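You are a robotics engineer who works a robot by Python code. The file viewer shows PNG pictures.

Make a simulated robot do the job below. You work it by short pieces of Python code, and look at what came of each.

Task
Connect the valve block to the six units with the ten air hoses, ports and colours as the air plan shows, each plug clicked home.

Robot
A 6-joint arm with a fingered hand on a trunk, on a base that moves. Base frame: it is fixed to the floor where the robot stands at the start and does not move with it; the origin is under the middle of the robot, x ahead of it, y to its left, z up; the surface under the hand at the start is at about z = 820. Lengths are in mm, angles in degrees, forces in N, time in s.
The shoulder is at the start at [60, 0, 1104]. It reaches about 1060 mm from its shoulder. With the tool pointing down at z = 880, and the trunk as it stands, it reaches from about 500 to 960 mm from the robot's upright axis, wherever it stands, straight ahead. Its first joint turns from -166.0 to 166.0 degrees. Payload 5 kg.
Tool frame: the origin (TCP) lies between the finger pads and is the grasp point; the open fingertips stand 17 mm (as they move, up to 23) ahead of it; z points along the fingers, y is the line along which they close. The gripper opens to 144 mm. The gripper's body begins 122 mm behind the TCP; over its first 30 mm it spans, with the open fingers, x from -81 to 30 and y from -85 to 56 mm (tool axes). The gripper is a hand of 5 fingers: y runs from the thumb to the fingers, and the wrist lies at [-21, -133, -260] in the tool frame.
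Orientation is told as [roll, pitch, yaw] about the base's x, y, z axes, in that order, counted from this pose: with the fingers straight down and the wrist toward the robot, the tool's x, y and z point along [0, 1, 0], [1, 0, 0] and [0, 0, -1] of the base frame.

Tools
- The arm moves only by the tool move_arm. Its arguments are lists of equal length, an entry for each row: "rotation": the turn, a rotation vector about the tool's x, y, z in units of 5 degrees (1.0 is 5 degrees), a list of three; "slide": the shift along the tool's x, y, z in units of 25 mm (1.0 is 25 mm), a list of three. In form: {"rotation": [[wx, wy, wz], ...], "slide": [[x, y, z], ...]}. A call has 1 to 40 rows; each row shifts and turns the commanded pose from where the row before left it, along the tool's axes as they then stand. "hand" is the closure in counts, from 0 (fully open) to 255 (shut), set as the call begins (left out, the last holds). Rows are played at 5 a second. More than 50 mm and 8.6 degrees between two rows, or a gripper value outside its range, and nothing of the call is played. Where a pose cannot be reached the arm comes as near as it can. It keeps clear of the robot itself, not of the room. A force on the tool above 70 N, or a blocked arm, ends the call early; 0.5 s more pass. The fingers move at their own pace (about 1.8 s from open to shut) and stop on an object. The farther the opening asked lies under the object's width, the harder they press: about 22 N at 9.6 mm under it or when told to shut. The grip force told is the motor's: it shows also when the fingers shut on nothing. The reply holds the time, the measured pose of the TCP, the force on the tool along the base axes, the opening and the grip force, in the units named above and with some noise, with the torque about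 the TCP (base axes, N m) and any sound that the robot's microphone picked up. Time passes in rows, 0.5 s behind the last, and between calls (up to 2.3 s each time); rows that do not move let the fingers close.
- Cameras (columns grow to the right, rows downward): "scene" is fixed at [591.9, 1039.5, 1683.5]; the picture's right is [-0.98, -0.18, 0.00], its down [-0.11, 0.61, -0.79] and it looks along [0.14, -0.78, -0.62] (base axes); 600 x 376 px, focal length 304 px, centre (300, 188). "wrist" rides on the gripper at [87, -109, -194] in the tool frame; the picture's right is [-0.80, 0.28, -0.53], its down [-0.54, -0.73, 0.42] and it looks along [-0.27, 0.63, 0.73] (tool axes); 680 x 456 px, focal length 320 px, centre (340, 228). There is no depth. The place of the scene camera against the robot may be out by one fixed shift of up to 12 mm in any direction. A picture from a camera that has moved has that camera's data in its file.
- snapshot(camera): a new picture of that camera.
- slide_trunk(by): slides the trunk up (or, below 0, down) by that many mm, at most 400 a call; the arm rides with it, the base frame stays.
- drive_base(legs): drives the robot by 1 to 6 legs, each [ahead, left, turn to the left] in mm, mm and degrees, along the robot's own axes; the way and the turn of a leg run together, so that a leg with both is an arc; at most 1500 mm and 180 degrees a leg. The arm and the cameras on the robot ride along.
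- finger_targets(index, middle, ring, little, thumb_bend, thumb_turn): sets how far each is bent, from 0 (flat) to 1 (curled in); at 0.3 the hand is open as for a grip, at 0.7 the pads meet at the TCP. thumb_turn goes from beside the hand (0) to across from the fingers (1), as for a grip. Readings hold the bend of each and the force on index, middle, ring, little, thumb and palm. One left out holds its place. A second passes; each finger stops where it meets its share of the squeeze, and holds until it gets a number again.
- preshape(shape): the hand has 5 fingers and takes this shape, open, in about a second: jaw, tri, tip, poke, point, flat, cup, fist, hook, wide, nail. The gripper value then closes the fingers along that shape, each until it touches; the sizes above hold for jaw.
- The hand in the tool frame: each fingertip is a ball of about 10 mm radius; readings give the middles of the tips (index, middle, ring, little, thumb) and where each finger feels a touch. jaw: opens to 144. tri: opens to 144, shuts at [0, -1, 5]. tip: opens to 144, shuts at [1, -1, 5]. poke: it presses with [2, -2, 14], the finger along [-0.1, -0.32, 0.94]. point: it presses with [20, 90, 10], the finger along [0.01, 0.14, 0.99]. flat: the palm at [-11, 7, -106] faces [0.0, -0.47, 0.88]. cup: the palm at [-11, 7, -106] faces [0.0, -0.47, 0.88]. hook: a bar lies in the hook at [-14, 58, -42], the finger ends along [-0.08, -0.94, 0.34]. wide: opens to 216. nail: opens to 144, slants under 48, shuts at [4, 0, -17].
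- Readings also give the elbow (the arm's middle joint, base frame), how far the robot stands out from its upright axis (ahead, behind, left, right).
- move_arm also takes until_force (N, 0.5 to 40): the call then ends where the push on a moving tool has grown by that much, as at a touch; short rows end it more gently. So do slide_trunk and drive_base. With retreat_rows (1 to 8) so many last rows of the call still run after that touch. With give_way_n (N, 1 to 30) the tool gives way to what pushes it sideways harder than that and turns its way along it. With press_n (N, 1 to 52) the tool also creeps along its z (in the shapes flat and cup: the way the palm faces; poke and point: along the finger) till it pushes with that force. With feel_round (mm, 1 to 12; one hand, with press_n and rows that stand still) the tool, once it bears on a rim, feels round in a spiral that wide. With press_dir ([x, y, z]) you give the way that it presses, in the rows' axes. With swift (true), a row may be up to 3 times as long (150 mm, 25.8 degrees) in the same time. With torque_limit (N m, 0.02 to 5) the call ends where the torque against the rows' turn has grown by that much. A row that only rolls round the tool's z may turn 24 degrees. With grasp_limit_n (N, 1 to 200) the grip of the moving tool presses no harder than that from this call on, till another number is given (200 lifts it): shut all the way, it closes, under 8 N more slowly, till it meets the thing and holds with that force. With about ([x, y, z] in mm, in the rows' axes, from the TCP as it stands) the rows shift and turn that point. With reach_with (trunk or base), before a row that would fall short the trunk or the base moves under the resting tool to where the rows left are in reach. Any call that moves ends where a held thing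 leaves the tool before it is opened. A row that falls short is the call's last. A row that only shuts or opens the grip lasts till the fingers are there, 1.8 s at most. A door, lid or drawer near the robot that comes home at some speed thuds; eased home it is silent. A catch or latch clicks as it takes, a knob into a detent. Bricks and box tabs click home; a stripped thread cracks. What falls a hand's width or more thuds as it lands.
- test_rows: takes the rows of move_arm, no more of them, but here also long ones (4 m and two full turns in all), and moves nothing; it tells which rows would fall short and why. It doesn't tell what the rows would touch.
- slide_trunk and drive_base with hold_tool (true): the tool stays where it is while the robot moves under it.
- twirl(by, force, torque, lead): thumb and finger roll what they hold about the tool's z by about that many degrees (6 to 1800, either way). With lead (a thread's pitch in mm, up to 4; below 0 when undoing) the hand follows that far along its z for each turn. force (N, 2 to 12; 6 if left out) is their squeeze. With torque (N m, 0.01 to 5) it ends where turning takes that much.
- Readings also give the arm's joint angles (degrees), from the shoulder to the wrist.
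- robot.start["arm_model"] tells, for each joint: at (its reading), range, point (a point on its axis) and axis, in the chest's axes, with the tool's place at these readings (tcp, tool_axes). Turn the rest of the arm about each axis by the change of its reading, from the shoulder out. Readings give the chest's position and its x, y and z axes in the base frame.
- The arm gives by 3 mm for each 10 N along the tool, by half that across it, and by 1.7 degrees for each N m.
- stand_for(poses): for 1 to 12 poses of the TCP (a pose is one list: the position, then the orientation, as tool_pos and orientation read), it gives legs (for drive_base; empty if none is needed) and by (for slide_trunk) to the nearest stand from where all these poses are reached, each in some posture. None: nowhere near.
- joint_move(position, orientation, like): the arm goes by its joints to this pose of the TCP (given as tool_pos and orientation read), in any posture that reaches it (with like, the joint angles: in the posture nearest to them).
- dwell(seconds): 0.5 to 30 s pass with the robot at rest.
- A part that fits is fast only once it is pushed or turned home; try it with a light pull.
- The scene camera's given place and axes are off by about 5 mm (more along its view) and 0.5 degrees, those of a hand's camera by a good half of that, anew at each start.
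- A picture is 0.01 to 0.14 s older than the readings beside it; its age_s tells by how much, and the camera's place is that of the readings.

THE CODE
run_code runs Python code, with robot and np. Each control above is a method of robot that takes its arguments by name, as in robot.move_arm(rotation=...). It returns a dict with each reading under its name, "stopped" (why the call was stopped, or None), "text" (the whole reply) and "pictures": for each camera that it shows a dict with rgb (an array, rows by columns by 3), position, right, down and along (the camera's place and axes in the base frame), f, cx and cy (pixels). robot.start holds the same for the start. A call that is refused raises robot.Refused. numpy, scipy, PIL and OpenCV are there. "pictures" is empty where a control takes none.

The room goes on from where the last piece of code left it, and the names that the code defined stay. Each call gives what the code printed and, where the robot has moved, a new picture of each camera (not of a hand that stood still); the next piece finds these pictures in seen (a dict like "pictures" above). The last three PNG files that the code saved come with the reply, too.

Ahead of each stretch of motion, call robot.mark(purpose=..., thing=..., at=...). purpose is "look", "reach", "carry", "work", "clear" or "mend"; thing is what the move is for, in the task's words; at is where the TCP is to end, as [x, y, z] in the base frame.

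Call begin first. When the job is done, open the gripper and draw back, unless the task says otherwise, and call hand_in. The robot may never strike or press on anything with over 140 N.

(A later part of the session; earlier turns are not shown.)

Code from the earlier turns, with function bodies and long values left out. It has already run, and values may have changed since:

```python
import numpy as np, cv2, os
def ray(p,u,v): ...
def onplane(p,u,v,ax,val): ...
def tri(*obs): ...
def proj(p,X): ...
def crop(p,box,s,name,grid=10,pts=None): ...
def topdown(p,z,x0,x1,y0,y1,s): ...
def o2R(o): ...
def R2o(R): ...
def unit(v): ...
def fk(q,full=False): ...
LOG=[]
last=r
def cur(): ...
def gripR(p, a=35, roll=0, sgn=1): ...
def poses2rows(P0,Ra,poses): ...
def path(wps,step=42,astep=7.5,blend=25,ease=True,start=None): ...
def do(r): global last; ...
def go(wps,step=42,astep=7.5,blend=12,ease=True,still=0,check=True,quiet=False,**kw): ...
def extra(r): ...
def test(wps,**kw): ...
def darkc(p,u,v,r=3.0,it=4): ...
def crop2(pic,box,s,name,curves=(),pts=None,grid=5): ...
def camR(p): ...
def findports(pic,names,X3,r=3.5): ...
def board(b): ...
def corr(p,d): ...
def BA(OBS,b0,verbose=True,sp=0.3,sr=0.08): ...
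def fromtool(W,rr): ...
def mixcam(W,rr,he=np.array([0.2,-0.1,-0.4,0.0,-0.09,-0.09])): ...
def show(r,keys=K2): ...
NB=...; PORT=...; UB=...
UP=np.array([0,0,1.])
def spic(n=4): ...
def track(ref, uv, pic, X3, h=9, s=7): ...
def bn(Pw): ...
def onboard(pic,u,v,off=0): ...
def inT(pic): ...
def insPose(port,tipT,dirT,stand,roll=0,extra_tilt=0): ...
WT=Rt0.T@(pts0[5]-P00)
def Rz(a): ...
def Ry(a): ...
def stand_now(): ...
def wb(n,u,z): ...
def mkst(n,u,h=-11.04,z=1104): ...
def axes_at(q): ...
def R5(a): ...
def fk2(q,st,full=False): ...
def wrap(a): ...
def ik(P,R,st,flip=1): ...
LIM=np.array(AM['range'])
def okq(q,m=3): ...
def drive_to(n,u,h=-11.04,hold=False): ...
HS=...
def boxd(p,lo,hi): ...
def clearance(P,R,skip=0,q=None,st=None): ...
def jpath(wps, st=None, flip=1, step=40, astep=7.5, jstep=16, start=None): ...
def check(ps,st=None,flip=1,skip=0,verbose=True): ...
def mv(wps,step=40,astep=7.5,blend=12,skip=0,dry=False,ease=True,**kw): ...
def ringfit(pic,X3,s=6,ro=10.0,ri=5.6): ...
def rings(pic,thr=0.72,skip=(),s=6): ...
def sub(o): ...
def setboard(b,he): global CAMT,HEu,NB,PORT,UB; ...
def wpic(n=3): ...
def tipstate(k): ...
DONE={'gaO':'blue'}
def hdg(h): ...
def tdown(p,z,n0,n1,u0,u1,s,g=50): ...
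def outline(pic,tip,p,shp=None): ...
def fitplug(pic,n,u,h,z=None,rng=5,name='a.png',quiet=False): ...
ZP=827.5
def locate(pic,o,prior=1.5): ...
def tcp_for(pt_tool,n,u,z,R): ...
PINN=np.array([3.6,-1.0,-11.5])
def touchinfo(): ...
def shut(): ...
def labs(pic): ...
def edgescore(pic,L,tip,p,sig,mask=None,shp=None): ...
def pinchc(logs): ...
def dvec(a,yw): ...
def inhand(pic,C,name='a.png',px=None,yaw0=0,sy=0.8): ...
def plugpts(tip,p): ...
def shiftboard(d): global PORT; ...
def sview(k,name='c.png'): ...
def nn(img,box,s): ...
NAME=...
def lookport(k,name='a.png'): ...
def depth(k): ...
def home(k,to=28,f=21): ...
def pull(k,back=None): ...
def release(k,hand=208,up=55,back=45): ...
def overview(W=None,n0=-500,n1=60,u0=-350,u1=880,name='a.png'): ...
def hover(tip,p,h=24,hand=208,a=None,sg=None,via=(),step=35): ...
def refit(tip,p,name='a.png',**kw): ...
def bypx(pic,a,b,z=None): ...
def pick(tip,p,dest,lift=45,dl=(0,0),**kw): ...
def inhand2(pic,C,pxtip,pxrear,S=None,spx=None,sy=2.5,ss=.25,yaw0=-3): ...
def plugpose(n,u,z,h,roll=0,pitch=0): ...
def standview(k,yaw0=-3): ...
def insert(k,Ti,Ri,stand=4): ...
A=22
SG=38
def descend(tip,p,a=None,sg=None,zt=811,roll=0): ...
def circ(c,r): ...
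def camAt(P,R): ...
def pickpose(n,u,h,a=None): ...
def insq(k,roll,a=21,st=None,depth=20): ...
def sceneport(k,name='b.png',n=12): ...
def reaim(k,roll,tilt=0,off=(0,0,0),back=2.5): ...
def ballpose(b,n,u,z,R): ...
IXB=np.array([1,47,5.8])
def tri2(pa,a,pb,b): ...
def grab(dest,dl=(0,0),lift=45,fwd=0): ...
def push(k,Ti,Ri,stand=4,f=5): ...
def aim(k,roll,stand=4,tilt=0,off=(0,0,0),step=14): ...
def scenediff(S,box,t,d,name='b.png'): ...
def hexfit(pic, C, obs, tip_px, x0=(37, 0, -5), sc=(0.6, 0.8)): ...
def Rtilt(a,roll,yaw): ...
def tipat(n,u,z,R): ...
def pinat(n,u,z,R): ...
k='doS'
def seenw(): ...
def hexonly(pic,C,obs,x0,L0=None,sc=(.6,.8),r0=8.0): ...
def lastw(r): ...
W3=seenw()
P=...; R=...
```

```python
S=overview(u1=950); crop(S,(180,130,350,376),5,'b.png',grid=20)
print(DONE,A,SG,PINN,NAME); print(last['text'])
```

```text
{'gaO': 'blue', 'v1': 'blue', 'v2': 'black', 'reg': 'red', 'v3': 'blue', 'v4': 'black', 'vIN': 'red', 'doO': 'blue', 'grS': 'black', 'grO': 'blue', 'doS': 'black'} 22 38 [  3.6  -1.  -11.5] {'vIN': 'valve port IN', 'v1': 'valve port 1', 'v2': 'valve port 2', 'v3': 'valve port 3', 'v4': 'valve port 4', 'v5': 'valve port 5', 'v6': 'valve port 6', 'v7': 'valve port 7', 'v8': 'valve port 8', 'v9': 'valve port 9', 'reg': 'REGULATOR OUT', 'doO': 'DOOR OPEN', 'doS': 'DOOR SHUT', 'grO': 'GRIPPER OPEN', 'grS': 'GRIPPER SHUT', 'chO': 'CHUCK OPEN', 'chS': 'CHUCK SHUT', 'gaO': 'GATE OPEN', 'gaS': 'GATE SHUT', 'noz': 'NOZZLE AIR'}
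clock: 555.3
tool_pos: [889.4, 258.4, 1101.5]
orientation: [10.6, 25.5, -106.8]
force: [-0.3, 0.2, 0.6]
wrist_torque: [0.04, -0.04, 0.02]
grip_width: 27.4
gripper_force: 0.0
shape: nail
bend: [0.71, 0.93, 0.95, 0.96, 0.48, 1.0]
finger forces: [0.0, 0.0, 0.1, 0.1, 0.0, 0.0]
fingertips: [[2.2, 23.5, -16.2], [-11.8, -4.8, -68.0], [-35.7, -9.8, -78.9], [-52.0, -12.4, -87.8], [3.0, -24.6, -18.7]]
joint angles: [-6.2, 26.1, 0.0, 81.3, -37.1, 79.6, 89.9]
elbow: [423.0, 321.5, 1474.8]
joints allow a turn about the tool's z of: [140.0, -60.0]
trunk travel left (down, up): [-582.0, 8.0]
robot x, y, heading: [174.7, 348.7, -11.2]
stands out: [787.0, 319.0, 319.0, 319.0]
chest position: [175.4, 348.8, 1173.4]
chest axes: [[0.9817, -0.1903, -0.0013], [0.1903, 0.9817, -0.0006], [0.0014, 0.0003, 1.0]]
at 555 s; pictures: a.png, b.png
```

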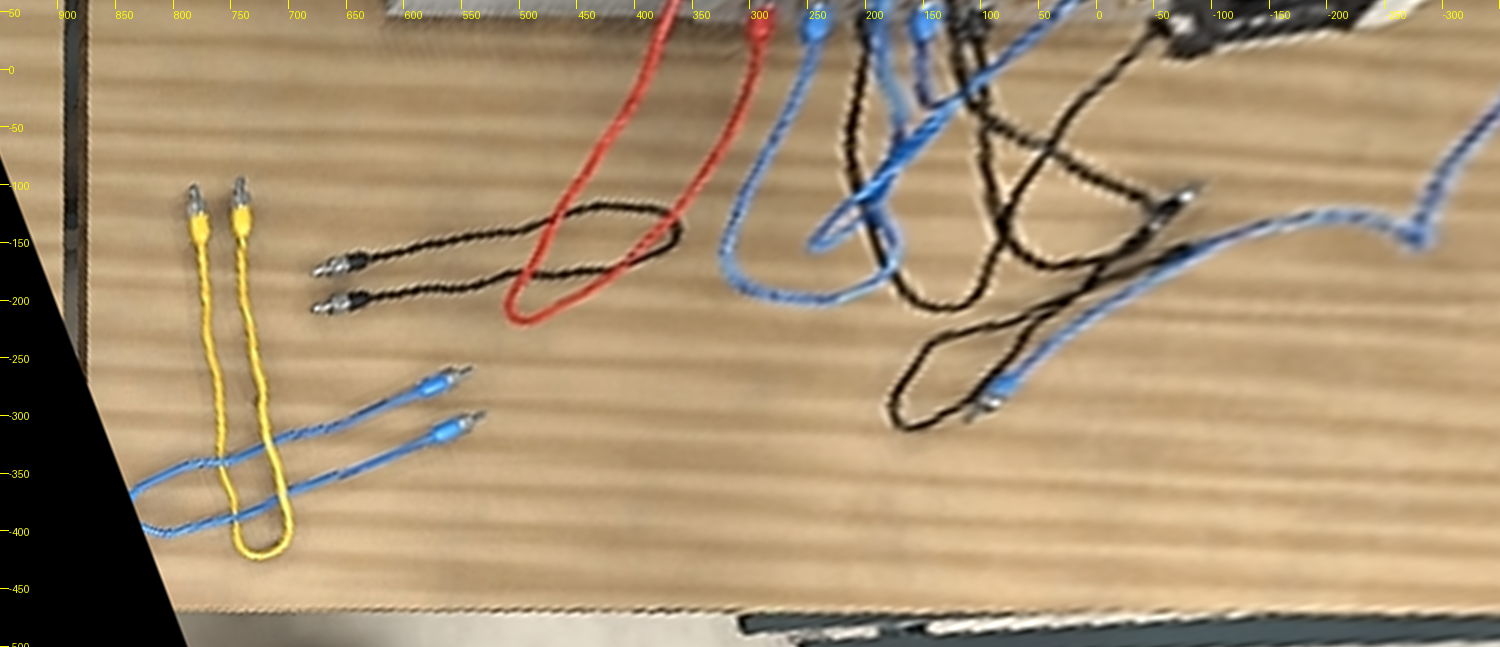

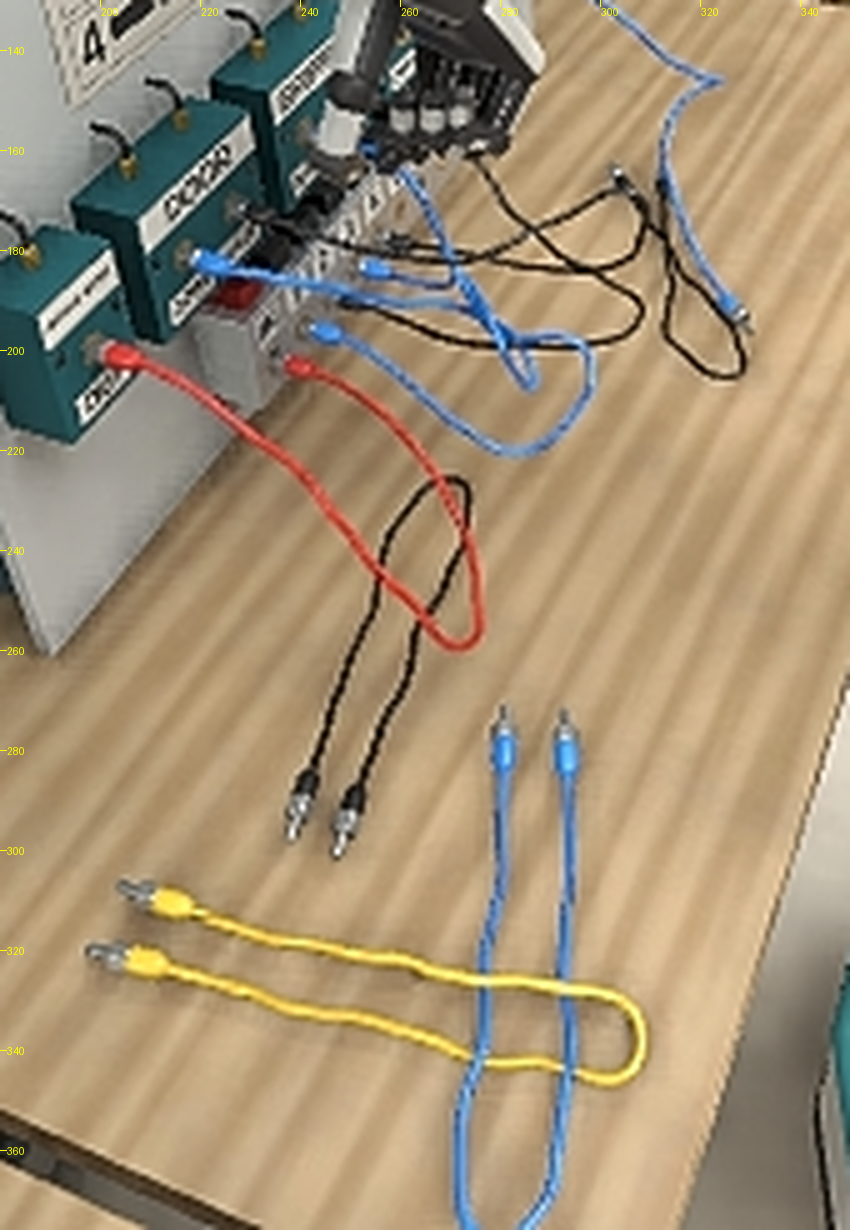

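```python
print(HS)
def segd(c,a,b):
    t=np.clip((c-a)@(b-a)/((b-a)@(b-a)),0,1); return np.linalg.norm(c-a-t*(b-a))
def nclear(P,R,filled):
    rig=(1e9,None); soft=(1e9,None)
    for i,(c,r) in enumerate(HS):
        c=P+R@np.array(c)
        for kk in filled:
            p=PORT[kk]; d=segd(c,p,p-30*NB)-8.5-r
            if d<rig[0]: rig=(round(d),kk,i)
            d=min(segd(c,p-35*NB,p-70*NB-6*UP),segd(c,p-70*NB-6*UP,p-130*NB-30*UP))-3-r
            if d<soft[0]: soft=(round(d),kk,i)
    return rig,soft
tg=np.array([40,-1.3,-.8]); dg=dvec(14,0)
def table(k,filled,rolls=(-20,-10,0,10,20,28,36,45),tilt=2):
    print(k,filled)
    for roll in rolls:
        T,R_=insPose(PORT[k],tg,dg,-18,roll,tilt); print('  ',roll,nclear(T,R_,filled),clearance(T,R_,2))
D=list(DONE)
table('v5',D); table('v6',D+['v5']); table('v7',D+['v5','v6']); table('v8',D+['v5','v6','v7']); table('v9',D+['v5','v6','v7','v8']); table('v9',D+['v5','v6','v7','v8','gaS','chS'])
```

```text
[((4, 14, -17), 10), ((4, -16, -17), 12), ((4, 38, -26), 11), ((4, -42, -26), 14), ((4, 55, -55), 13), ((4, -55, -65), 18), ((0, -45, -105), 28), ((10, 25, -105), 20), ((-13, 28, -40), 11), ((-36, 25, -50), 11), ((-55, 20, -62), 11), ((-13, 50, -58), 12), ((-38, 48, -66), 12), ((-60, 40, -76), 12), ((-60, 15, -110), 22), ((-21, -25, -135), 45), ((-21, -65, -175), 42), ((92, -114, -203), 18), ((50, -110, -203), 10), ((-21, -133, -260), 60)]
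v5 ['gaO', 'v1', 'v2', 'reg', 'v3', 'v4', 'vIN', 'doO', 'grS', 'grO', 'doS']
   -20 ((-21, 'v4', 3), (-20, 'grO', 16)) (np.float64(-18.0), ('units', 17))
   -10 ((-15, 'v4', 3), (-22, 'grS', 16)) (np.float64(-18.0), ('units', 17))
   0 ((-8, 'v4', 3), (-36, 'grS', 16)) (np.float64(-18.0), ('units', 17))
   10 ((-1, 'v4', 3), (-11, 'grS', 16)) (np.float64(-2.8), ('units', 17))
   20 ((6, 'v4', 3), (14, 'v4', 3)) (np.float64(6.7), ('units', 17))
   28 ((12, 'v4', 3), (19, 'v4', 3)) (np.float64(9.2), ('units', 17))
   36 ((15, 'v4', 1), (23, 'v4', 1)) (np.float64(7.1), ('units', 17))
   45 ((18, 'v4', 1), (26, 'v4', 1)) (np.float64(-0.7), ('units', 17))
v6 ['gaO', 'v1', 'v2', 'reg', 'v3', 'v4', 'vIN', 'doO', 'grS', 'grO', 'doS', 'v5']
   -20 ((-21, 'v5', 3), (-25, 'grS', 16)) (np.float64(-18.0), ('units', 17))
   -10 ((-15, 'v5', 3), (-26, 'grS', 16)) (np.float64(-18.0), ('units', 17))
   0 ((-8, 'v5', 3), (0, 'grS', 16)) (np.float64(-18.0), ('units', 17))
   10 ((-1, 'v5', 3), (7, 'v5', 3)) (np.float64(-2.8), ('units', 17))
   20 ((6, 'v5', 3), (14, 'v5', 3)) (np.float64(6.7), ('units', 17))
   28 ((12, 'v5', 3), (19, 'v5', 3)) (np.float64(9.2), ('units', 17))
   36 ((15, 'v5', 1), (23, 'v5', 1)) (np.float64(7.1), ('units', 17))
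   45 ((18, 'v5', 1), (26, 'v5', 1)) (np.float64(-0.7), ('units', 17))
v7 ['gaO', 'v1', 'v2', 'reg', 'v3', 'v4', 'vIN', 'doO', 'grS', 'grO', 'doS', 'v5', 'v6']
   -20 ((-21, 'v6', 3), (-24, 'grO', 19)) (np.float64(-18.0), ('units', 17))
   -10 ((-15, 'v6', 3), (-4, 'v6', 3)) (np.float64(-18.0), ('units', 17))
   0 ((-8, 'v6', 3), (1, 'v6', 3)) (np.float64(-18.0), ('units', 17))
   10 ((-1, 'v6', 3), (7, 'v6', 3)) (np.float64(-2.8), ('units', 17))
   20 ((6, 'v6', 3), (14, 'v6', 3)) (np.float64(6.7), ('units', 17))
   28 ((12, 'v6', 3), (19, 'v6', 3)) (np.float64(9.2), ('units', 17))
   36 ((15, 'v6', 1), (23, 'v6', 1)) (np.float64(7.1), ('units', 17))
   45 ((18, 'v6', 1), (4, 'gaO', 16)) (np.float64(-0.7), ('units', 17))
v8 ['gaO', 'v1', 'v2', 'reg', 'v3', 'v4', 'vIN', 'doO', 'grS', 'grO', 'doS', 'v5', 'v6', 'v7']
   -20 ((-21, 'v7', 3), (-23, 'grS', 19)) (np.float64(-18.0), ('units', 17))
   -10 ((-15, 'v7', 3), (-4, 'v7', 3)) (np.float64(-18.0), ('units', 17))
   0 ((-8, 'v7', 3), (1, 'v7', 3)) (np.float64(-18.0), ('units', 17))
   10 ((-1, 'v7', 3), (7, 'v7', 3)) (np.float64(-2.8), ('units', 17))
   20 ((6, 'v7', 3), (12, 'gaO', 15)) (np.float64(6.7), ('units', 17))
   28 ((12, 'v7', 3), (1, 'gaO', 15)) (np.float64(9.2), ('units', 17))
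   36 ((15, 'v7', 1), (-10, 'gaO', 16)) (np.float64(7.1), ('units', 17))
   45 ((9, 'gaO', 16), (-33, 'gaO', 16)) (np.float64(-0.7), ('units', 17))
v9 ['gaO', 'v1', 'v2', 'reg', 'v3', 'v4', 'vIN', 'doO', 'grS', 'grO', 'doS', 'v5', 'v6', 'v7', 'v8']
   -20 ((-21, 'v8', 3), (-14, 'grS', 19)) (np.float64(-18.0), ('units', 17))
   -10 ((-15, 'v8', 3), (-4, 'v8', 3)) (np.float64(-18.0), ('units', 17))
   0 ((-8, 'v8', 3), (1, 'v8', 3)) (np.float64(-18.0), ('units', 17))
   10 ((-1, 'v8', 3), (-7, 'gaO', 15)) (np.float64(-2.8), ('units', 17))
   20 ((6, 'v8', 3), (-17, 'gaO', 15)) (np.float64(6.7), ('units', 17))
   28 ((10, 'gaO', 16), (-22, 'gaO', 16)) (np.float64(9.2), ('units', 17))
   36 ((9, 'gaO', 16), (-25, 'gaO', 16)) (np.float64(7.1), ('units', 17))
   45 ((18, 'v8', 1), (-8, 'gaO', 16)) (np.float64(-0.7), ('units', 17))
v9 ['gaO', 'v1', 'v2', 'reg', 'v3', 'v4', 'vIN', 'doO', 'grS', 'grO', 'doS', 'v5', 'v6', 'v7', 'v8', 'gaS', 'chS']
   -20 ((-21, 'v8', 3), (-14, 'grS', 19)) (np.float64(-18.0), ('units', 17))
   -10 ((-15, 'v8', 3), (-30, 'chS', 16)) (np.float64(-18.0), ('units', 17))
   0 ((-8, 'v8', 3), (-31, 'chS', 16)) (np.float64(-18.0), ('units', 17))
   10 ((-1, 'v8', 3), (-7, 'gaO', 15)) (np.float64(-2.8), ('units', 17))
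   20 ((6, 'v8', 3), (-17, 'gaO', 15)) (np.float64(6.7), ('units', 17))
   28 ((10, 'gaO', 16), (-22, 'gaO', 16)) (np.float64(9.2), ('units', 17))
   36 ((9, 'gaO', 16), (-25, 'gaO', 16)) (np.float64(7.1), ('units', 17))
   45 ((13, 'gaS', 16), (-19, 'gaS', 16)) (np.float64(-0.7), ('units', 17))
at 555 s; pictures: none, as the robot has not moved
```

```python
tdown(S,826,-500,200,450,1250,1.3).save('a.png')
st=stand_now(); print(st, IXB)
for (n,u,h) in [(-125,782,2),(-125,812,0),(-130,860,-25),(-130,870,-35)]:
    T,R_=pickpose(n,u,h); print(n,u,h,ik(T,R_,st).round(0) if ik(T,R_,st) is not None else None, bn(T+R_@WT).round(0))
for (n,u,z,h,pit) in [(-200,860,1100,-20,0),(-250,800,1400,-10,20),(-270,700,1500,0,30),(-270,450,1500,0,30),(-200,200,1100,0,0)]:
    p=hdg(h)*np.cos(np.radians(pit))+UP*np.sin(np.radians(pit)); R_=gripR(p,14,0); q=ik(wb(n,u,z),R_,st); print(n,u,z,h,pit,None if q is None else q.round(0))
T,R_=insPose(PORT['v5'],tg,dg,-18,28,2); print(ik(T,R_,st).round(0)); print(LIM)
crop(S,(190,295,320,376),9,'b.png',grid=10)
```

```text
(array([ 175.4,  348.8, 1173.4]), np.float64(-10.970575702326675)) [ 1.  47.   5.8]
-125 782 2 None [-258.  910. 1049.]
-125 812 0 None [-253.  944. 1049.]
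-130 860 -25 None [-190. 1034. 1049.]
-130 870 -35 None [-159. 1052. 1049.]
-200 860 1100 -20 0 None
-250 800 1400 -10 20 None
-270 700 1500 0 30 [ -60.   36.    0.   24. -147.  173.   48.]
-270 450 1500 0 30 [-41.  -7.   0.  82. -96. 120.  94.]
-200 200 1100 0 0 [ -0.   9.   0. 110. -64.  66. 102.]
[ 14.  50.   0.  73. -23.  50.  78.]
[[-164.  164.]
 [ -84.  118.]
 [   0.    0.]
 [   2.  147.]
 [-164.  164.]
 [-164.  164.]
 [-172.  172.]]
at 555 s; pictures: a.png, b.png
```

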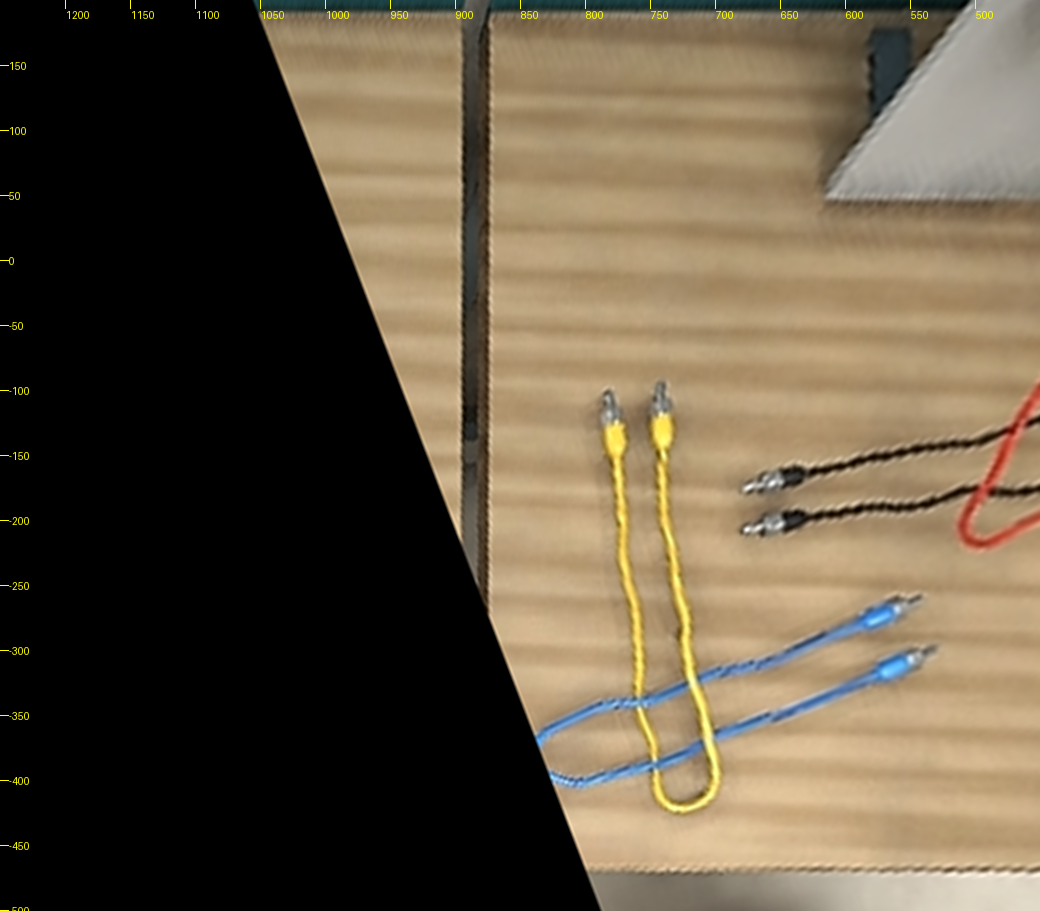

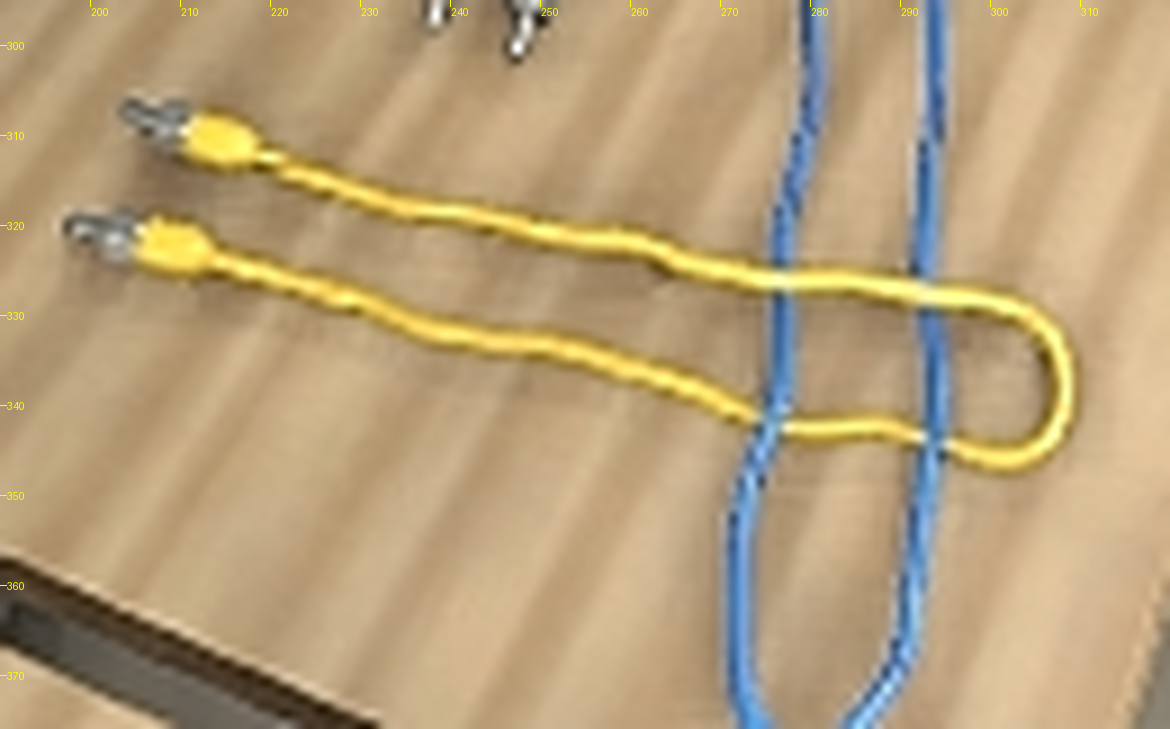

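```python
bs=np.array([bn([*l['robot x, y, heading'][:2],0])[:2] for l in LOG if 'robot x, y, heading' in l]); print(bs.min(0),bs.max(0))
def qs_for(st):
    out=[]
    for (n,u,h) in [(-125,782,2),(-125,812,0),(-130,860,-25),(-130,870,-35)]:
        T,R_=pickpose(n,u,h); q=ik(T,R_,st); out.append(None if q is None else q.round(0))
    for (n,u,z,h,pit) in [(-200,860,1100,-20,0),(-250,800,1400,-10,20),(-270,700,1500,0,30),(-270,450,1500,0,30),(-200,200,1100,0,0)]:
        p=hdg(h)*np.cos(np.radians(pit))+UP*np.sin(np.radians(pit)); R_=gripR(p,14,0); q=ik(wb(n,u,z),R_,st); out.append(None if q is None else q.round(0))
    T,R_=insPose(PORT['v5'],tg,dg,-18,28,2); q=ik(T,R_,st); out.append(None if q is None else q.round(0))
    return out
for u in (500,560,620,700):
    print(u)
    for q in qs_for(mkst(-815,u,-11,1172)): print('   ',q)
```

```text
[-919.66  -44.35] [-806.19  617.9 ]
500
    [-40.  61.   0.  75. -68.  76. 142.]
    [-42.  64.   0.  67. -67.  82. 139.]
    None
    None
    [-45.  58.   0.  34. -94. 154.  88.]
    [ -51.   28.    0.   48. -123.  162.   71.]
    [ -49.    3.    0.   71. -105.  131.   91.]
    [-16. -20.   0.  93. -77.  95.  90.]
    [ 19.  13.   0. 105. -59.  53.  89.]
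    [ 27.  61.   0.  52. -20.  59.  58.]
560
    [-35.  56.   0.  84. -70.  69. 147.]
    [-38.  59.   0.  78. -68.  74. 144.]
    [-40.  79.   0.  38. -68. 112. 133.]
    None
    [-41.  46.   0.  55. -78. 134. 105.]
    [ -47.   18.    0.   63. -107.  146.   86.]
    [-43.  -4.   0.  79. -99. 123.  93.]
    [ -5. -21.   0.  94. -67.  85.  86.]
    [ 26.  17.   0. 100. -56.  49.  83.]
    [ 31.  69.   0.  37. -21.  68.  50.]
620
    [-30.  52.   0.  92. -73.  63. 150.]
    [-33.  55.   0.  87. -71.  68. 148.]
    [-36.  70.   0.  56. -64. 100. 141.]
    [-36.  79.   0.  39. -67. 116. 136.]
    [-37.  38.   0.  68. -73. 123. 111.]
    [ -43.   10.    0.   73. -100.  136.   93.]
    [-37. -11.   0.  85. -93. 115.  94.]
    [  7. -21.   0.  94. -57.  76.  80.]
    [ 31.  21.   0.  94. -52.  47.  77.]
    None
700
    [-23.  49.   0. 100. -79.  56. 154.]
    [-26.  50.   0.  96. -75.  61. 152.]
    [-31.  62.   0.  71. -63.  88. 147.]
    [-31.  68.   0.  59. -63. 100. 145.]
    [-31.  30.   0.  81. -69. 113. 114.]
    [-35.   1.   0.  83. -92. 125.  96.]
    [-25. -17.   0.  91. -83. 103.  93.]
    [ 22. -18.   0.  92. -43.  66.  70.]
    [ 38.  28.   0.  84. -46.  46.  66.]
    None
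at 555 s; pictures: none, as the robot has not moved
```

```python
COL='yellow'
tY,pY=bypx(S,(197,320),(213.5,323.7)); tY2,pY2=bypx(S,(203.5,306.7),(219,312))
Rg=gripR(pY,A); robot.mark(purpose='reach',thing='yellow hose plug',at=(tY-SG*pY-Rg@PINN).round().tolist())
drive_to(-815,618)
P,R=cur(); print(bn(P))
r=hover(tY+4*UB,pY,h=30,sg=10,via=[(wb(-115,735,1020),gripR(pY,18,10),'o')])
W,tY,pY=refit(tY,pY); m=bn(tY2-26*pY2); tY2,pY2=fitplug(W,m[0],m[1],3,name='b.png'); print(last['joint angles'],bn(cur()[0]))
```

```text
by pixels: middle [-126.5  780.3  827.5] heading 8.6 len 51.5
by pixels: middle [-119.9  741.3  827.5] heading 2.3 len 52.9
clock: 557.5 | tool_pos: [942.1, 534.9, 1100.1] | orientation: [10.3, 25.4, -106.9] | force: [0.0, -0.6, 0.3] | wrist_torque: [0.01, -0.04, 0.0] | grip_width: 27.4 | gripper_force: 0.0 | finger forces: [0.0, 0.1, 0.0, 0.0, 0.1, 0.1] | fingertips: [[2.2, 23.5, -16.2], [-11.8, -4.8, -68.0], [-35.7, -9.8, -78.9], [-52.0, -12.4, -87.8], [3.0, -24.6, -18.7]]
  base [227.0, 627.9, -11.0] [-816.97  616.74    0.  ] [-6.2, 26.3, 0.0, 81.1, -37.2, 79.8, 89.8] 
[ -97.17  660.48 1100.1 ]
CHECK True 10 rows; qmin [-29.  26.   0.  83. -75.  61.  94.] qmax [ -9.  50.   0.  96. -40.  77. 145.] dq 7.0 clear (np.float64(30.2), ('table', 1)) row 9
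plug middle n,u,heading [-126.5  784.6    2.5] score 9.31
plug middle n,u,heading [-120.3  746.4    3.2] score 7.46
[-29.2, 49.7, 0.0, 90.9, -74.4, 60.9, 144.2] [-109.1   787.61  845.2 ]
at 560 s; pictures: scene, wrist, a.png, b.png
```

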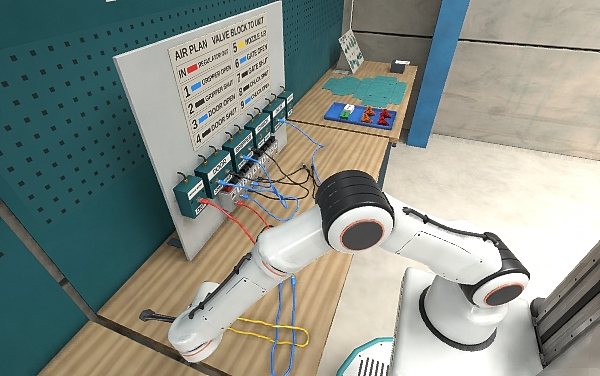

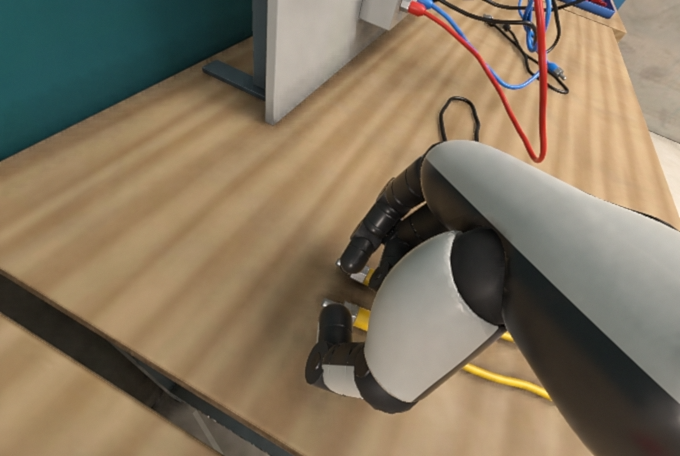

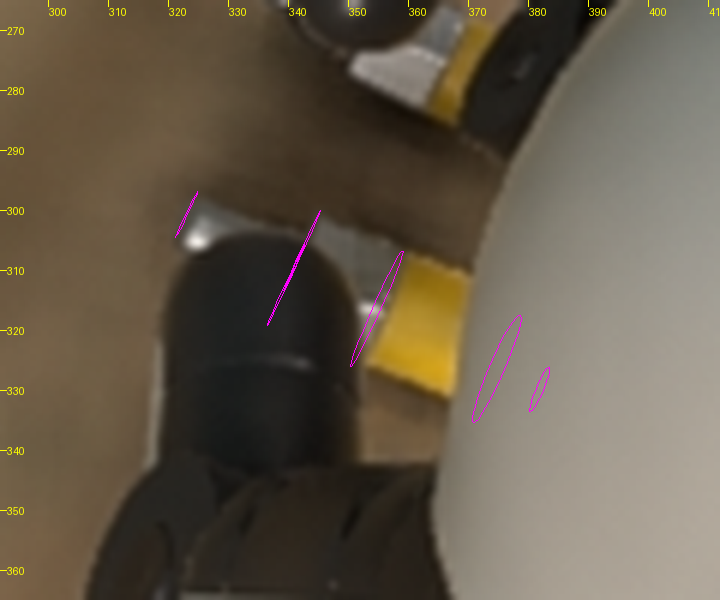

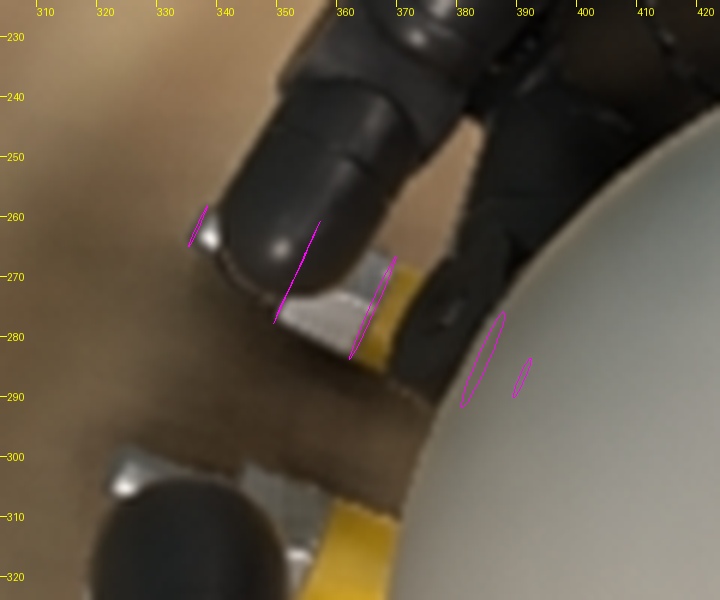

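```python
Rg=gripR(pY,A)
def onplug(tip,p,sg,side,z,Rg):
    T=tip-sg*p+side*np.cross(UP,p)-Rg@PINN; T[2]=z; return T,Rg
r=go([onplug(tY,pY,4,6,832,Rg),onplug(tY,pY,4,6,820.5,Rg)],step=7,blend=0,ease=False,until_force=3,quiet=True); print(cur()[0][2],r['finger forces'],r['force'])
z0=max(cur()[0][2],820.5)
r=go([onplug(tY,pY,6,25,z0,Rg),onplug(tY,pY,9,52,819,Rg),onplug(tY,pY,12,52,826,Rg),onplug(tY,pY,25,40,842,Rg),onplug(tY,pY,38,28,841,Rg)],step=10,blend=4,still=1,quiet=True)
W=wpic(); crop(W,(270,200,420,360),6,'a.png'); print(bn(cur()[0]))
```

```text
>> stopped in row 4: the force on the tool changed by as much as was asked; the commanded pose now lies on the row's line, as far along as the tool got
825.4 [0.8, 0.0, 0.0, 0.0, 0.0, 0.0] [0.1, -0.5, 2.0]
[-138.2   812.36  842.1 ]
at 565 s; pictures: scene, wrist, a.png
```

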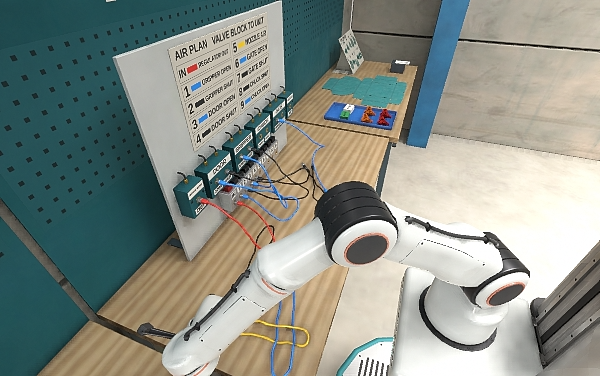

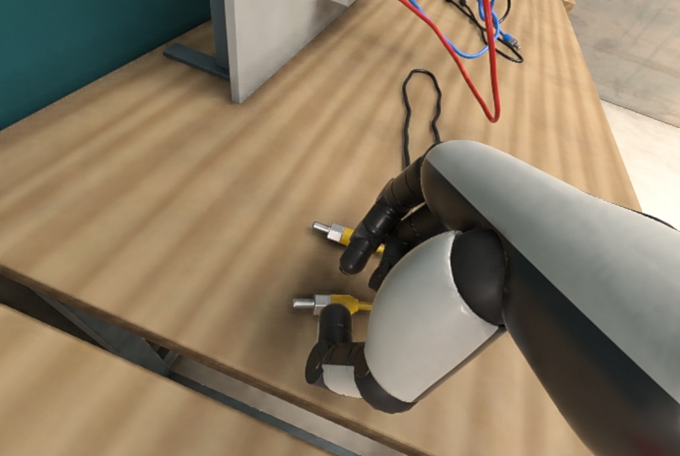

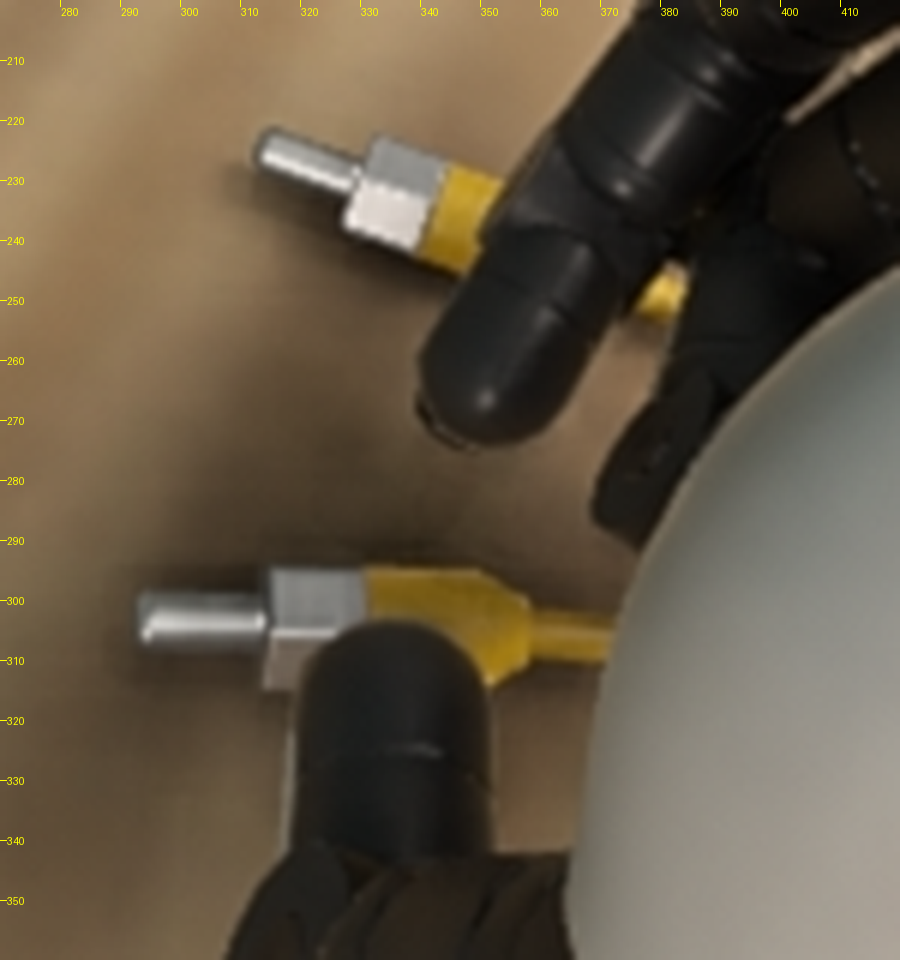

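```python
t_,p_=bypx(W,(293,303),(358,305)); m=bn(t_-26*p_); tY,pY=fitplug(W,m[0],m[1],np.degrees(np.arctan2(p_@UB,p_@NB)),rng=2.5)
tY2,pY2=fitplug(W,-120.3,746.4,3,name='b.png')
print('gap at pinch',(tY-38*pY-(tY2-38*pY2))@UB)
Rg=gripR(pY,A); T=tY-SG*pY-Rg@PINN; print(ik(T,Rg,stand_now()))
for l in LOG:
    if l.get('touch') and l['touch'][0] is not None and l['touch'][4] is not None and l['tool_pos'][2]<825: print(l['clock'],l['tool_pos'][2],l['orientation'],l['touch'][0],l['touch'][4],l['finger forces'][0],l['grip_width'])
```

```text
by pixels: middle [-134.2  813.5  827.5] heading 22.6 len 50.4
plug middle n,u,heading [-134.3  814.4   19.6] score 10.8
plug middle n,u,heading [-120.9  746.6    2.2] score 11.0
gap at pinch 64.22013279960345
[-31.55  48.06   0.   100.9  -83.4   50.99 154.31]
23.0 816.2 [33.1, 0.1, -16.4] [-2.5, 14.7, -7.1] [-4.3, -27.2, -8.4] 0.7 25.2
24.3 816.2 [33.1, 0.1, -16.4] [7.0, 6.4, -12.2] [7.3, -9.3, -10.8] 14.8 11.4
71.8 813.8 [21.8, 0.1, -79.3] [3.4, 9.1, -14.5] [4.1, -7.0, -18.9] 20.6 10.4
96.4 813.2 [21.1, 0.1, 41.3] [2.5, 8.1, -14.3] [3.7, -7.9, -19.1] 14.8 10.5
133.2 812.9 [21.9, 0.1, 70.6] [5.1, 7.2, -14.6] [2.3, -9.5, -15.2] 17.6 10.1
231.8 816.1 [22.0, -0.2, 76.6] [2.6, 5.7, -12.2] [4.3, -8.8, -11.8] 19.4 8.4
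270.0 815.0 [22.1, 0.0, 33.0] [4.1, 6.9, -14.2] [3.4, -9.7, -14.1] 16.9 9.4
349.2 813.8 [21.9, 0.1, -37.1] [4.5, 5.7, -15.5] [3.8, -9.3, -16.6] 9.8 10.1
378.8 814.2 [22.0, 0.0, 105.2] [-2.9, 16.5, -7.0] [-1.3, -14.8, -10.0] 0.3 27.6
380.2 814.3 [22.0, 0.0, 105.2] [4.5, 7.2, -13.2] [1.4, -10.4, -15.6] 4.5 12.3
408.6 815.3 [21.9, -0.1, 60.5] [5.4, 6.5, -16.1] [2.9, -9.2, -17.3] 14.6 8.5
439.8 815.4 [22.1, -0.2, 67.1] [7.2, 4.8, -10.6] [7.3, -9.8, -10.1] 12.7 6.7
467.6 813.5 [21.7, 0.0, 141.4] [5.6, 7.0, -16.0] [3.5, -8.0, -18.5] 18.3 10.1
at 565 s; pictures: a.png, b.png
```

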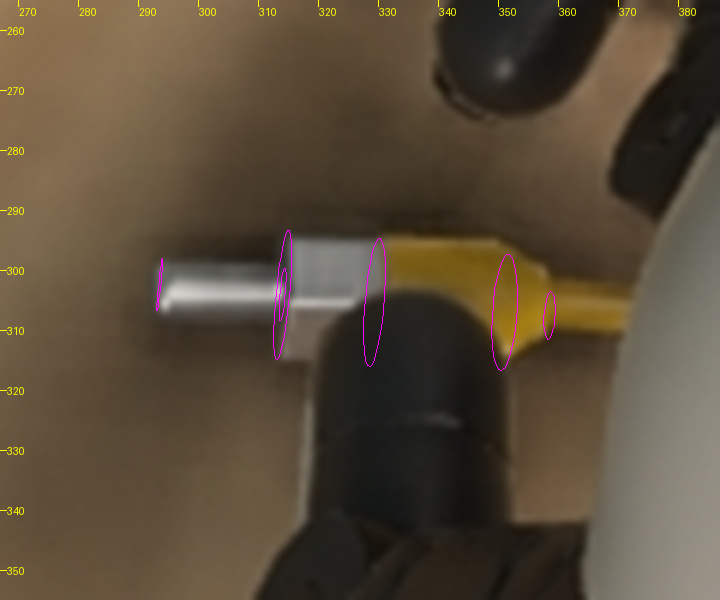

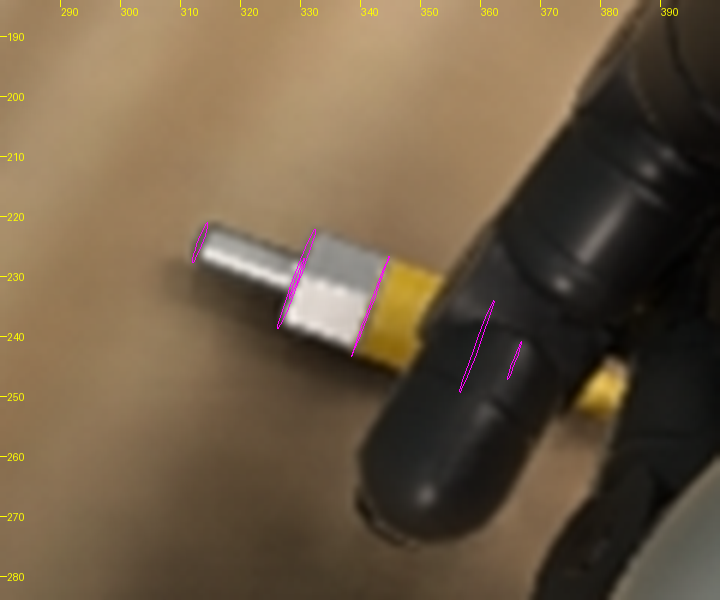

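```python
prev=None
for l in LOG:
    h=l.get('touch') and l['touch'][0] is not None and l['touch'][4] is not None
    if h:
        c=(np.array(l['touch'][0])+np.array(l['touch'][4]))/2
        if not prev: print(); print(l['clock'],'z',l['tool_pos'][2],'Fz',l['force'][2],end=': ')
        print(f"{c[2]:.0f}/{l['finger forces'][0]:.0f}",end=' ')
    prev=h
print()
for i,l in enumerate(LOG[:-1]):
    h=l.get('touch') and l['touch'][0] is not None and l['touch'][4] is not None
    n_=LOG[i+1]; h2=n_.get('touch') and n_['touch'][0] is not None and n_['touch'][4] is not None
    if h2 and n_['tool_pos'][2]<825 and n_['grip_width']<14: print(l['clock'],l['tool_pos'][2],l['force'],l['finger forces'],l['grip_width'],'->',n_['tool_pos'][2],n_['force'],n_['fingertips'][0],n_['fingertips'][4])
```

```text
8.7 z 837.2 Fz 2.8: 8/7 9/7 
23.0 z 816.2 Fz 0.4: -8/1 -12/15 -11/8 -11/9 -11/10 -11/10 -10/10 -9/19 -10/20 -10/21 -9/20 
71.8 z 813.8 Fz 2.3: -17/21 -17/8 -17/18 -18/14 -17/17 -17/20 -18/19 
96.4 z 813.2 Fz 1.6: -17/15 -18/8 -17/9 -17/11 -17/19 -18/17 
114.6 z 900.1 Fz 0.4: -18/19 -18/20 -17/19 
133.2 z 812.9 Fz 3.7: -15/18 -15/7 -9/18 -10/20 -10/20 -9/19 -10/20 -10/21 -11/8 -10/8 -9/8 -9/16 -10/24 -9/23 
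231.8 z 816.1 Fz 3.8: -12/19 -11/8 -11/11 -10/10 -10/15 -10/10 -9/21 -10/25 -9/25 
270.0 z 815.0 Fz 2.2: -14/17 -11/7 -10/10 -10/19 -10/20 -10/10 -10/11 -9/21 -10/10 -11/10 -10/10 -9/11 -10/15 -10/10 -9/20 -9/23 -10/22 
349.2 z 813.8 Fz 3.3: -16/10 -17/8 -17/10 -17/10 -17/13 -18/20 -18/22 -18/18 
378.8 z 814.2 Fz 0.6: -8/0 -14/4 -9/9 -9/12 -9/23 -9/22 -9/23 -10/25 -10/23 
408.6 z 815.3 Fz 1.9: -17/15 -16/11 -17/16 -16/15 -16/16 -16/22 -15/22 -16/21 
439.8 z 815.4 Fz 3.5: -10/13 -12/8 -10/10 -10/12 -9/20 -10/24 -9/23 
467.6 z 813.5 Fz 1.8: -17/18 -17/9 -17/9 -17/9 -17/9 -17/10 -17/10 -17/21 -17/12 -17/11 -18/12 -16/17 -17/20 -16/22 -17/22 -17/23 
23.0 816.2 [0.1, -0.2, 0.4] [0.7, 0.1, 0.1, 0.0, 1.1, 0.1] 25.2 -> 816.2 [-0.4, -0.2, 1.3] [5.1, 13.8, -17.0] [4.2, -17.5, -19.0]
69.7 815.0 [-0.1, -1.2, 1.9] [0.6, 0.0, 0.0, 0.0, 0.4, 0.1] 19.7 -> 813.8 [-1.1, -1.3, 2.3] [5.0, 15.4, -15.8] [2.6, -14.9, -18.7]
94.3 814.3 [0.3, 0.6, 1.4] [0.6, 0.1, 0.0, 0.0, 0.2, 0.0] 26.3 -> 813.2 [0.5, 0.3, 1.6] [3.5, 13.2, -15.2] [3.0, -16.0, -19.1]
130.8 814.9 [-0.1, -0.9, 1.5] [0.7, 0.1, 0.0, 0.0, 0.1, 0.1] 27.2 -> 812.9 [0.8, -1.3, 3.7] [6.3, 12.6, -15.6] [3.3, -16.7, -18.6]
229.7 815.4 [0.8, -0.8, 0.1] [0.0, 0.1, 0.1, 0.0, 0.3, 0.0] 26.8 -> 816.1 [-0.6, -0.2, 3.8] [4.9, 11.9, -17.5] [3.3, -15.9, -17.3]
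267.7 814.2 [0.4, 0.2, 0.4] [0.8, 0.0, 0.0, 0.1, 0.0, 0.0] 26.7 -> 815.0 [0.5, -0.2, 2.2] [5.6, 12.4, -16.2] [3.5, -17.2, -18.7]
347.1 813.1 [0.6, 0.6, 1.0] [0.7, 0.0, 0.1, 0.0, 0.0, 0.1] 27.4 -> 813.8 [-0.9, -1.7, 3.3] [5.4, 13.3, -15.7] [3.2, -16.6, -18.7]
378.8 814.2 [1.1, 0.9, 0.6] [0.3, 0.1, 0.1, 0.1, 0.6, 0.0] 27.6 -> 814.3 [0.1, 0.2, -0.1] [4.5, 14.0, -16.4] [2.5, -17.9, -18.1]
406.2 815.7 [-0.2, 0.2, 1.4] [0.0, 0.1, 0.0, 0.0, 0.0, 0.0] 27.8 -> 815.3 [-1.2, -0.2, 1.9] [4.9, 12.4, -16.6] [4.3, -17.1, -18.3]
437.7 815.6 [0.5, 0.0, 0.9] [0.0, 0.0, 0.0, 0.1, 0.4, 0.0] 27.8 -> 815.4 [0.7, -0.6, 3.5] [5.6, 11.6, -15.5] [4.0, -16.8, -19.0]
464.9 814.0 [0.1, 0.3, -0.8] [0.0, 0.1, 0.1, 0.0, 0.0, 0.0] 25.3 -> 813.5 [-0.2, 0.8, 1.8] [4.5, 14.2, -16.2] [2.1, -15.4, -19.3]
at 565 s; pictures: none, as the robot has not moved
```

```python
def pick2(tip,p,dest,lift=20,zt=816.3,dl=(0,0),a=None,sg=None):
    Rg=gripR(p,a or A); T=tip-(sg or SG)*p-Rg@PINN; P,R=cur()
    T1=T.copy(); T1[2]=max(min(P[2]-5,831),zt+6); T2=T.copy(); T2[2]=zt
    go([(T1,Rg)],step=12,astep=6,blend=0,ease=False,quiet=True)
    r=go([(T2,Rg)],step=5,blend=0,ease=False,until_force=3,quiet=True); P,R=cur()
    print('down',(P-T2)@np.array([p,np.cross(UP,p),UP]).T,r['force'],r['finger forces'])
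    if not(max(r['finger forces'][1:4])<0.5 and P[2]<818.3): print('NOT DOWN'); return None
    dz=zt-P[2]
    r=go([(P+[0,0,dz if abs(dz)>.05 else .05],R)],blend=0,ease=False,still=3,hand=255,quiet=True); print('shut',r['tool_pos'][2],r['grip_width'],r['finger forces'],r.get('touch'))
    P,R=cur(); robot.mark(purpose='carry',thing=f'{COL} hose plug to {NAME[dest]}',at=(PORT[dest]-20*NB-10*UP).round().tolist())
    r=go([(P+[0,0,8],R),(P+[0,0,lift]+dl[0]*NB+dl[1]*UB,R)],step=12,blend=0,quiet=True); print('up',r['grip_width'],r['finger forces'],r.get('touch')); return r
pY=hdg(22); tY=wb(-134.3,813.8,ZP)+26*pY
r=pick2(tY,pY,'v5',lift=14)
W=wpic(1); crop(W,(270,220,400,350),6,'a.png')
```

```text
down [-1.51 -1.1   0.9 ] [-0.7, 0.1, -0.4] [0.0, 0.0, 0.1, 0.0, 0.1, 0.0]
shut 817.6 6.5 [8.5, 0.0, 0.0, 0.0, 7.9, 0.1] [[5.5, 5.3, -9.9], None, None, None, [6.1, -9.7, -10.2]]
up 5.4 [8.5, 0.1, 0.1, 0.0, 8.5, 0.0] [[4.2, 4.5, -10.3], None, None, None, [4.5, -9.6, -10.1]]
at 570 s; pictures: scene, wrist, a.png
```

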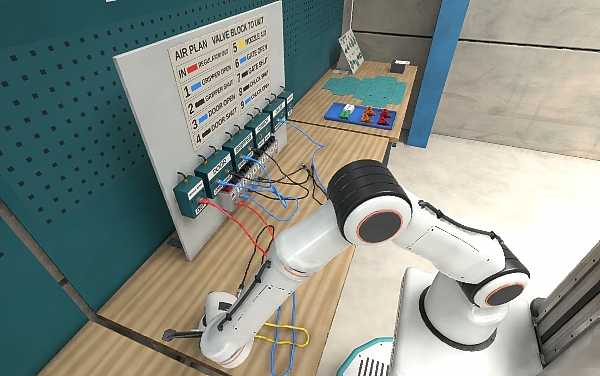

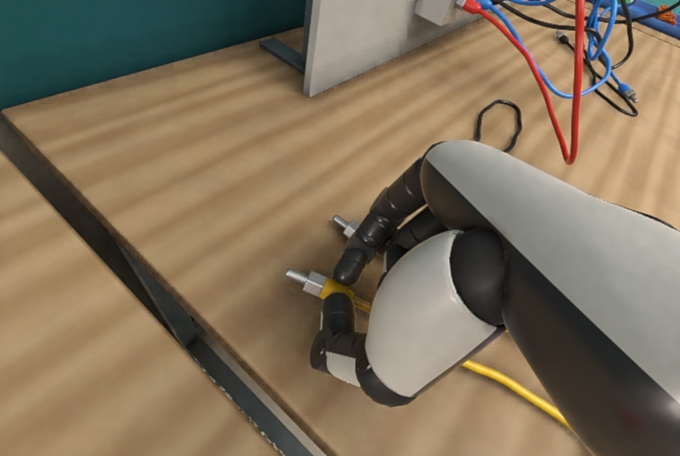

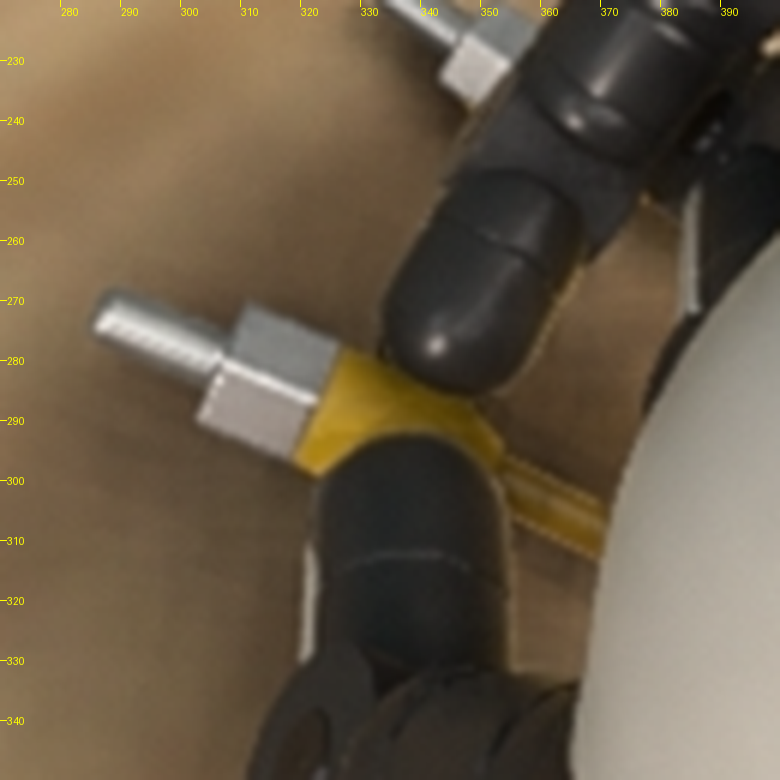

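```python
tipT=np.array([40.5,-1.5,-.5]); dirT=dvec(16,0)
def hold(n,u,z,h,pitch=0,roll=0,a=20):
    p=hdg(h)*np.cos(np.radians(pitch))+UP*np.sin(np.radians(pitch)); R=gripR(p,a,roll); return wb(n,u,z)-R@np.array([4,-1.5,-10.]),R
r=mv([hold(-148,830,843,0,a=21),hold(-152,872,845,-24,a=21)],step=14,astep=5,still=1,quiet=True); print(r['finger forces'],r['touch'],r['force'])
S=spic(3); crop(S,(150,260,350,376),6,'a.png',grid=20); W=wpic(1); crop(W,(250,150,680,456),2.5,'b.png',grid=20)
```

```text
CHECK True 11 rows; qmin [-37.  46.   0.  59. -82.  52. 140.] qmax [-32.  67.   0. 102. -64. 100. 153.] dq 6.0 clear (np.float64(15.9), ('table', 1)) row 0
[10.7, 0.1, 0.0, 0.0, 10.3, 0.1] [[2.7, 5.0, -10.0], None, None, None, [5.5, -9.1, -9.8]] [-0.6, 0.7, -0.3]
at 573 s; pictures: scene, wrist, a.png, b.png
```

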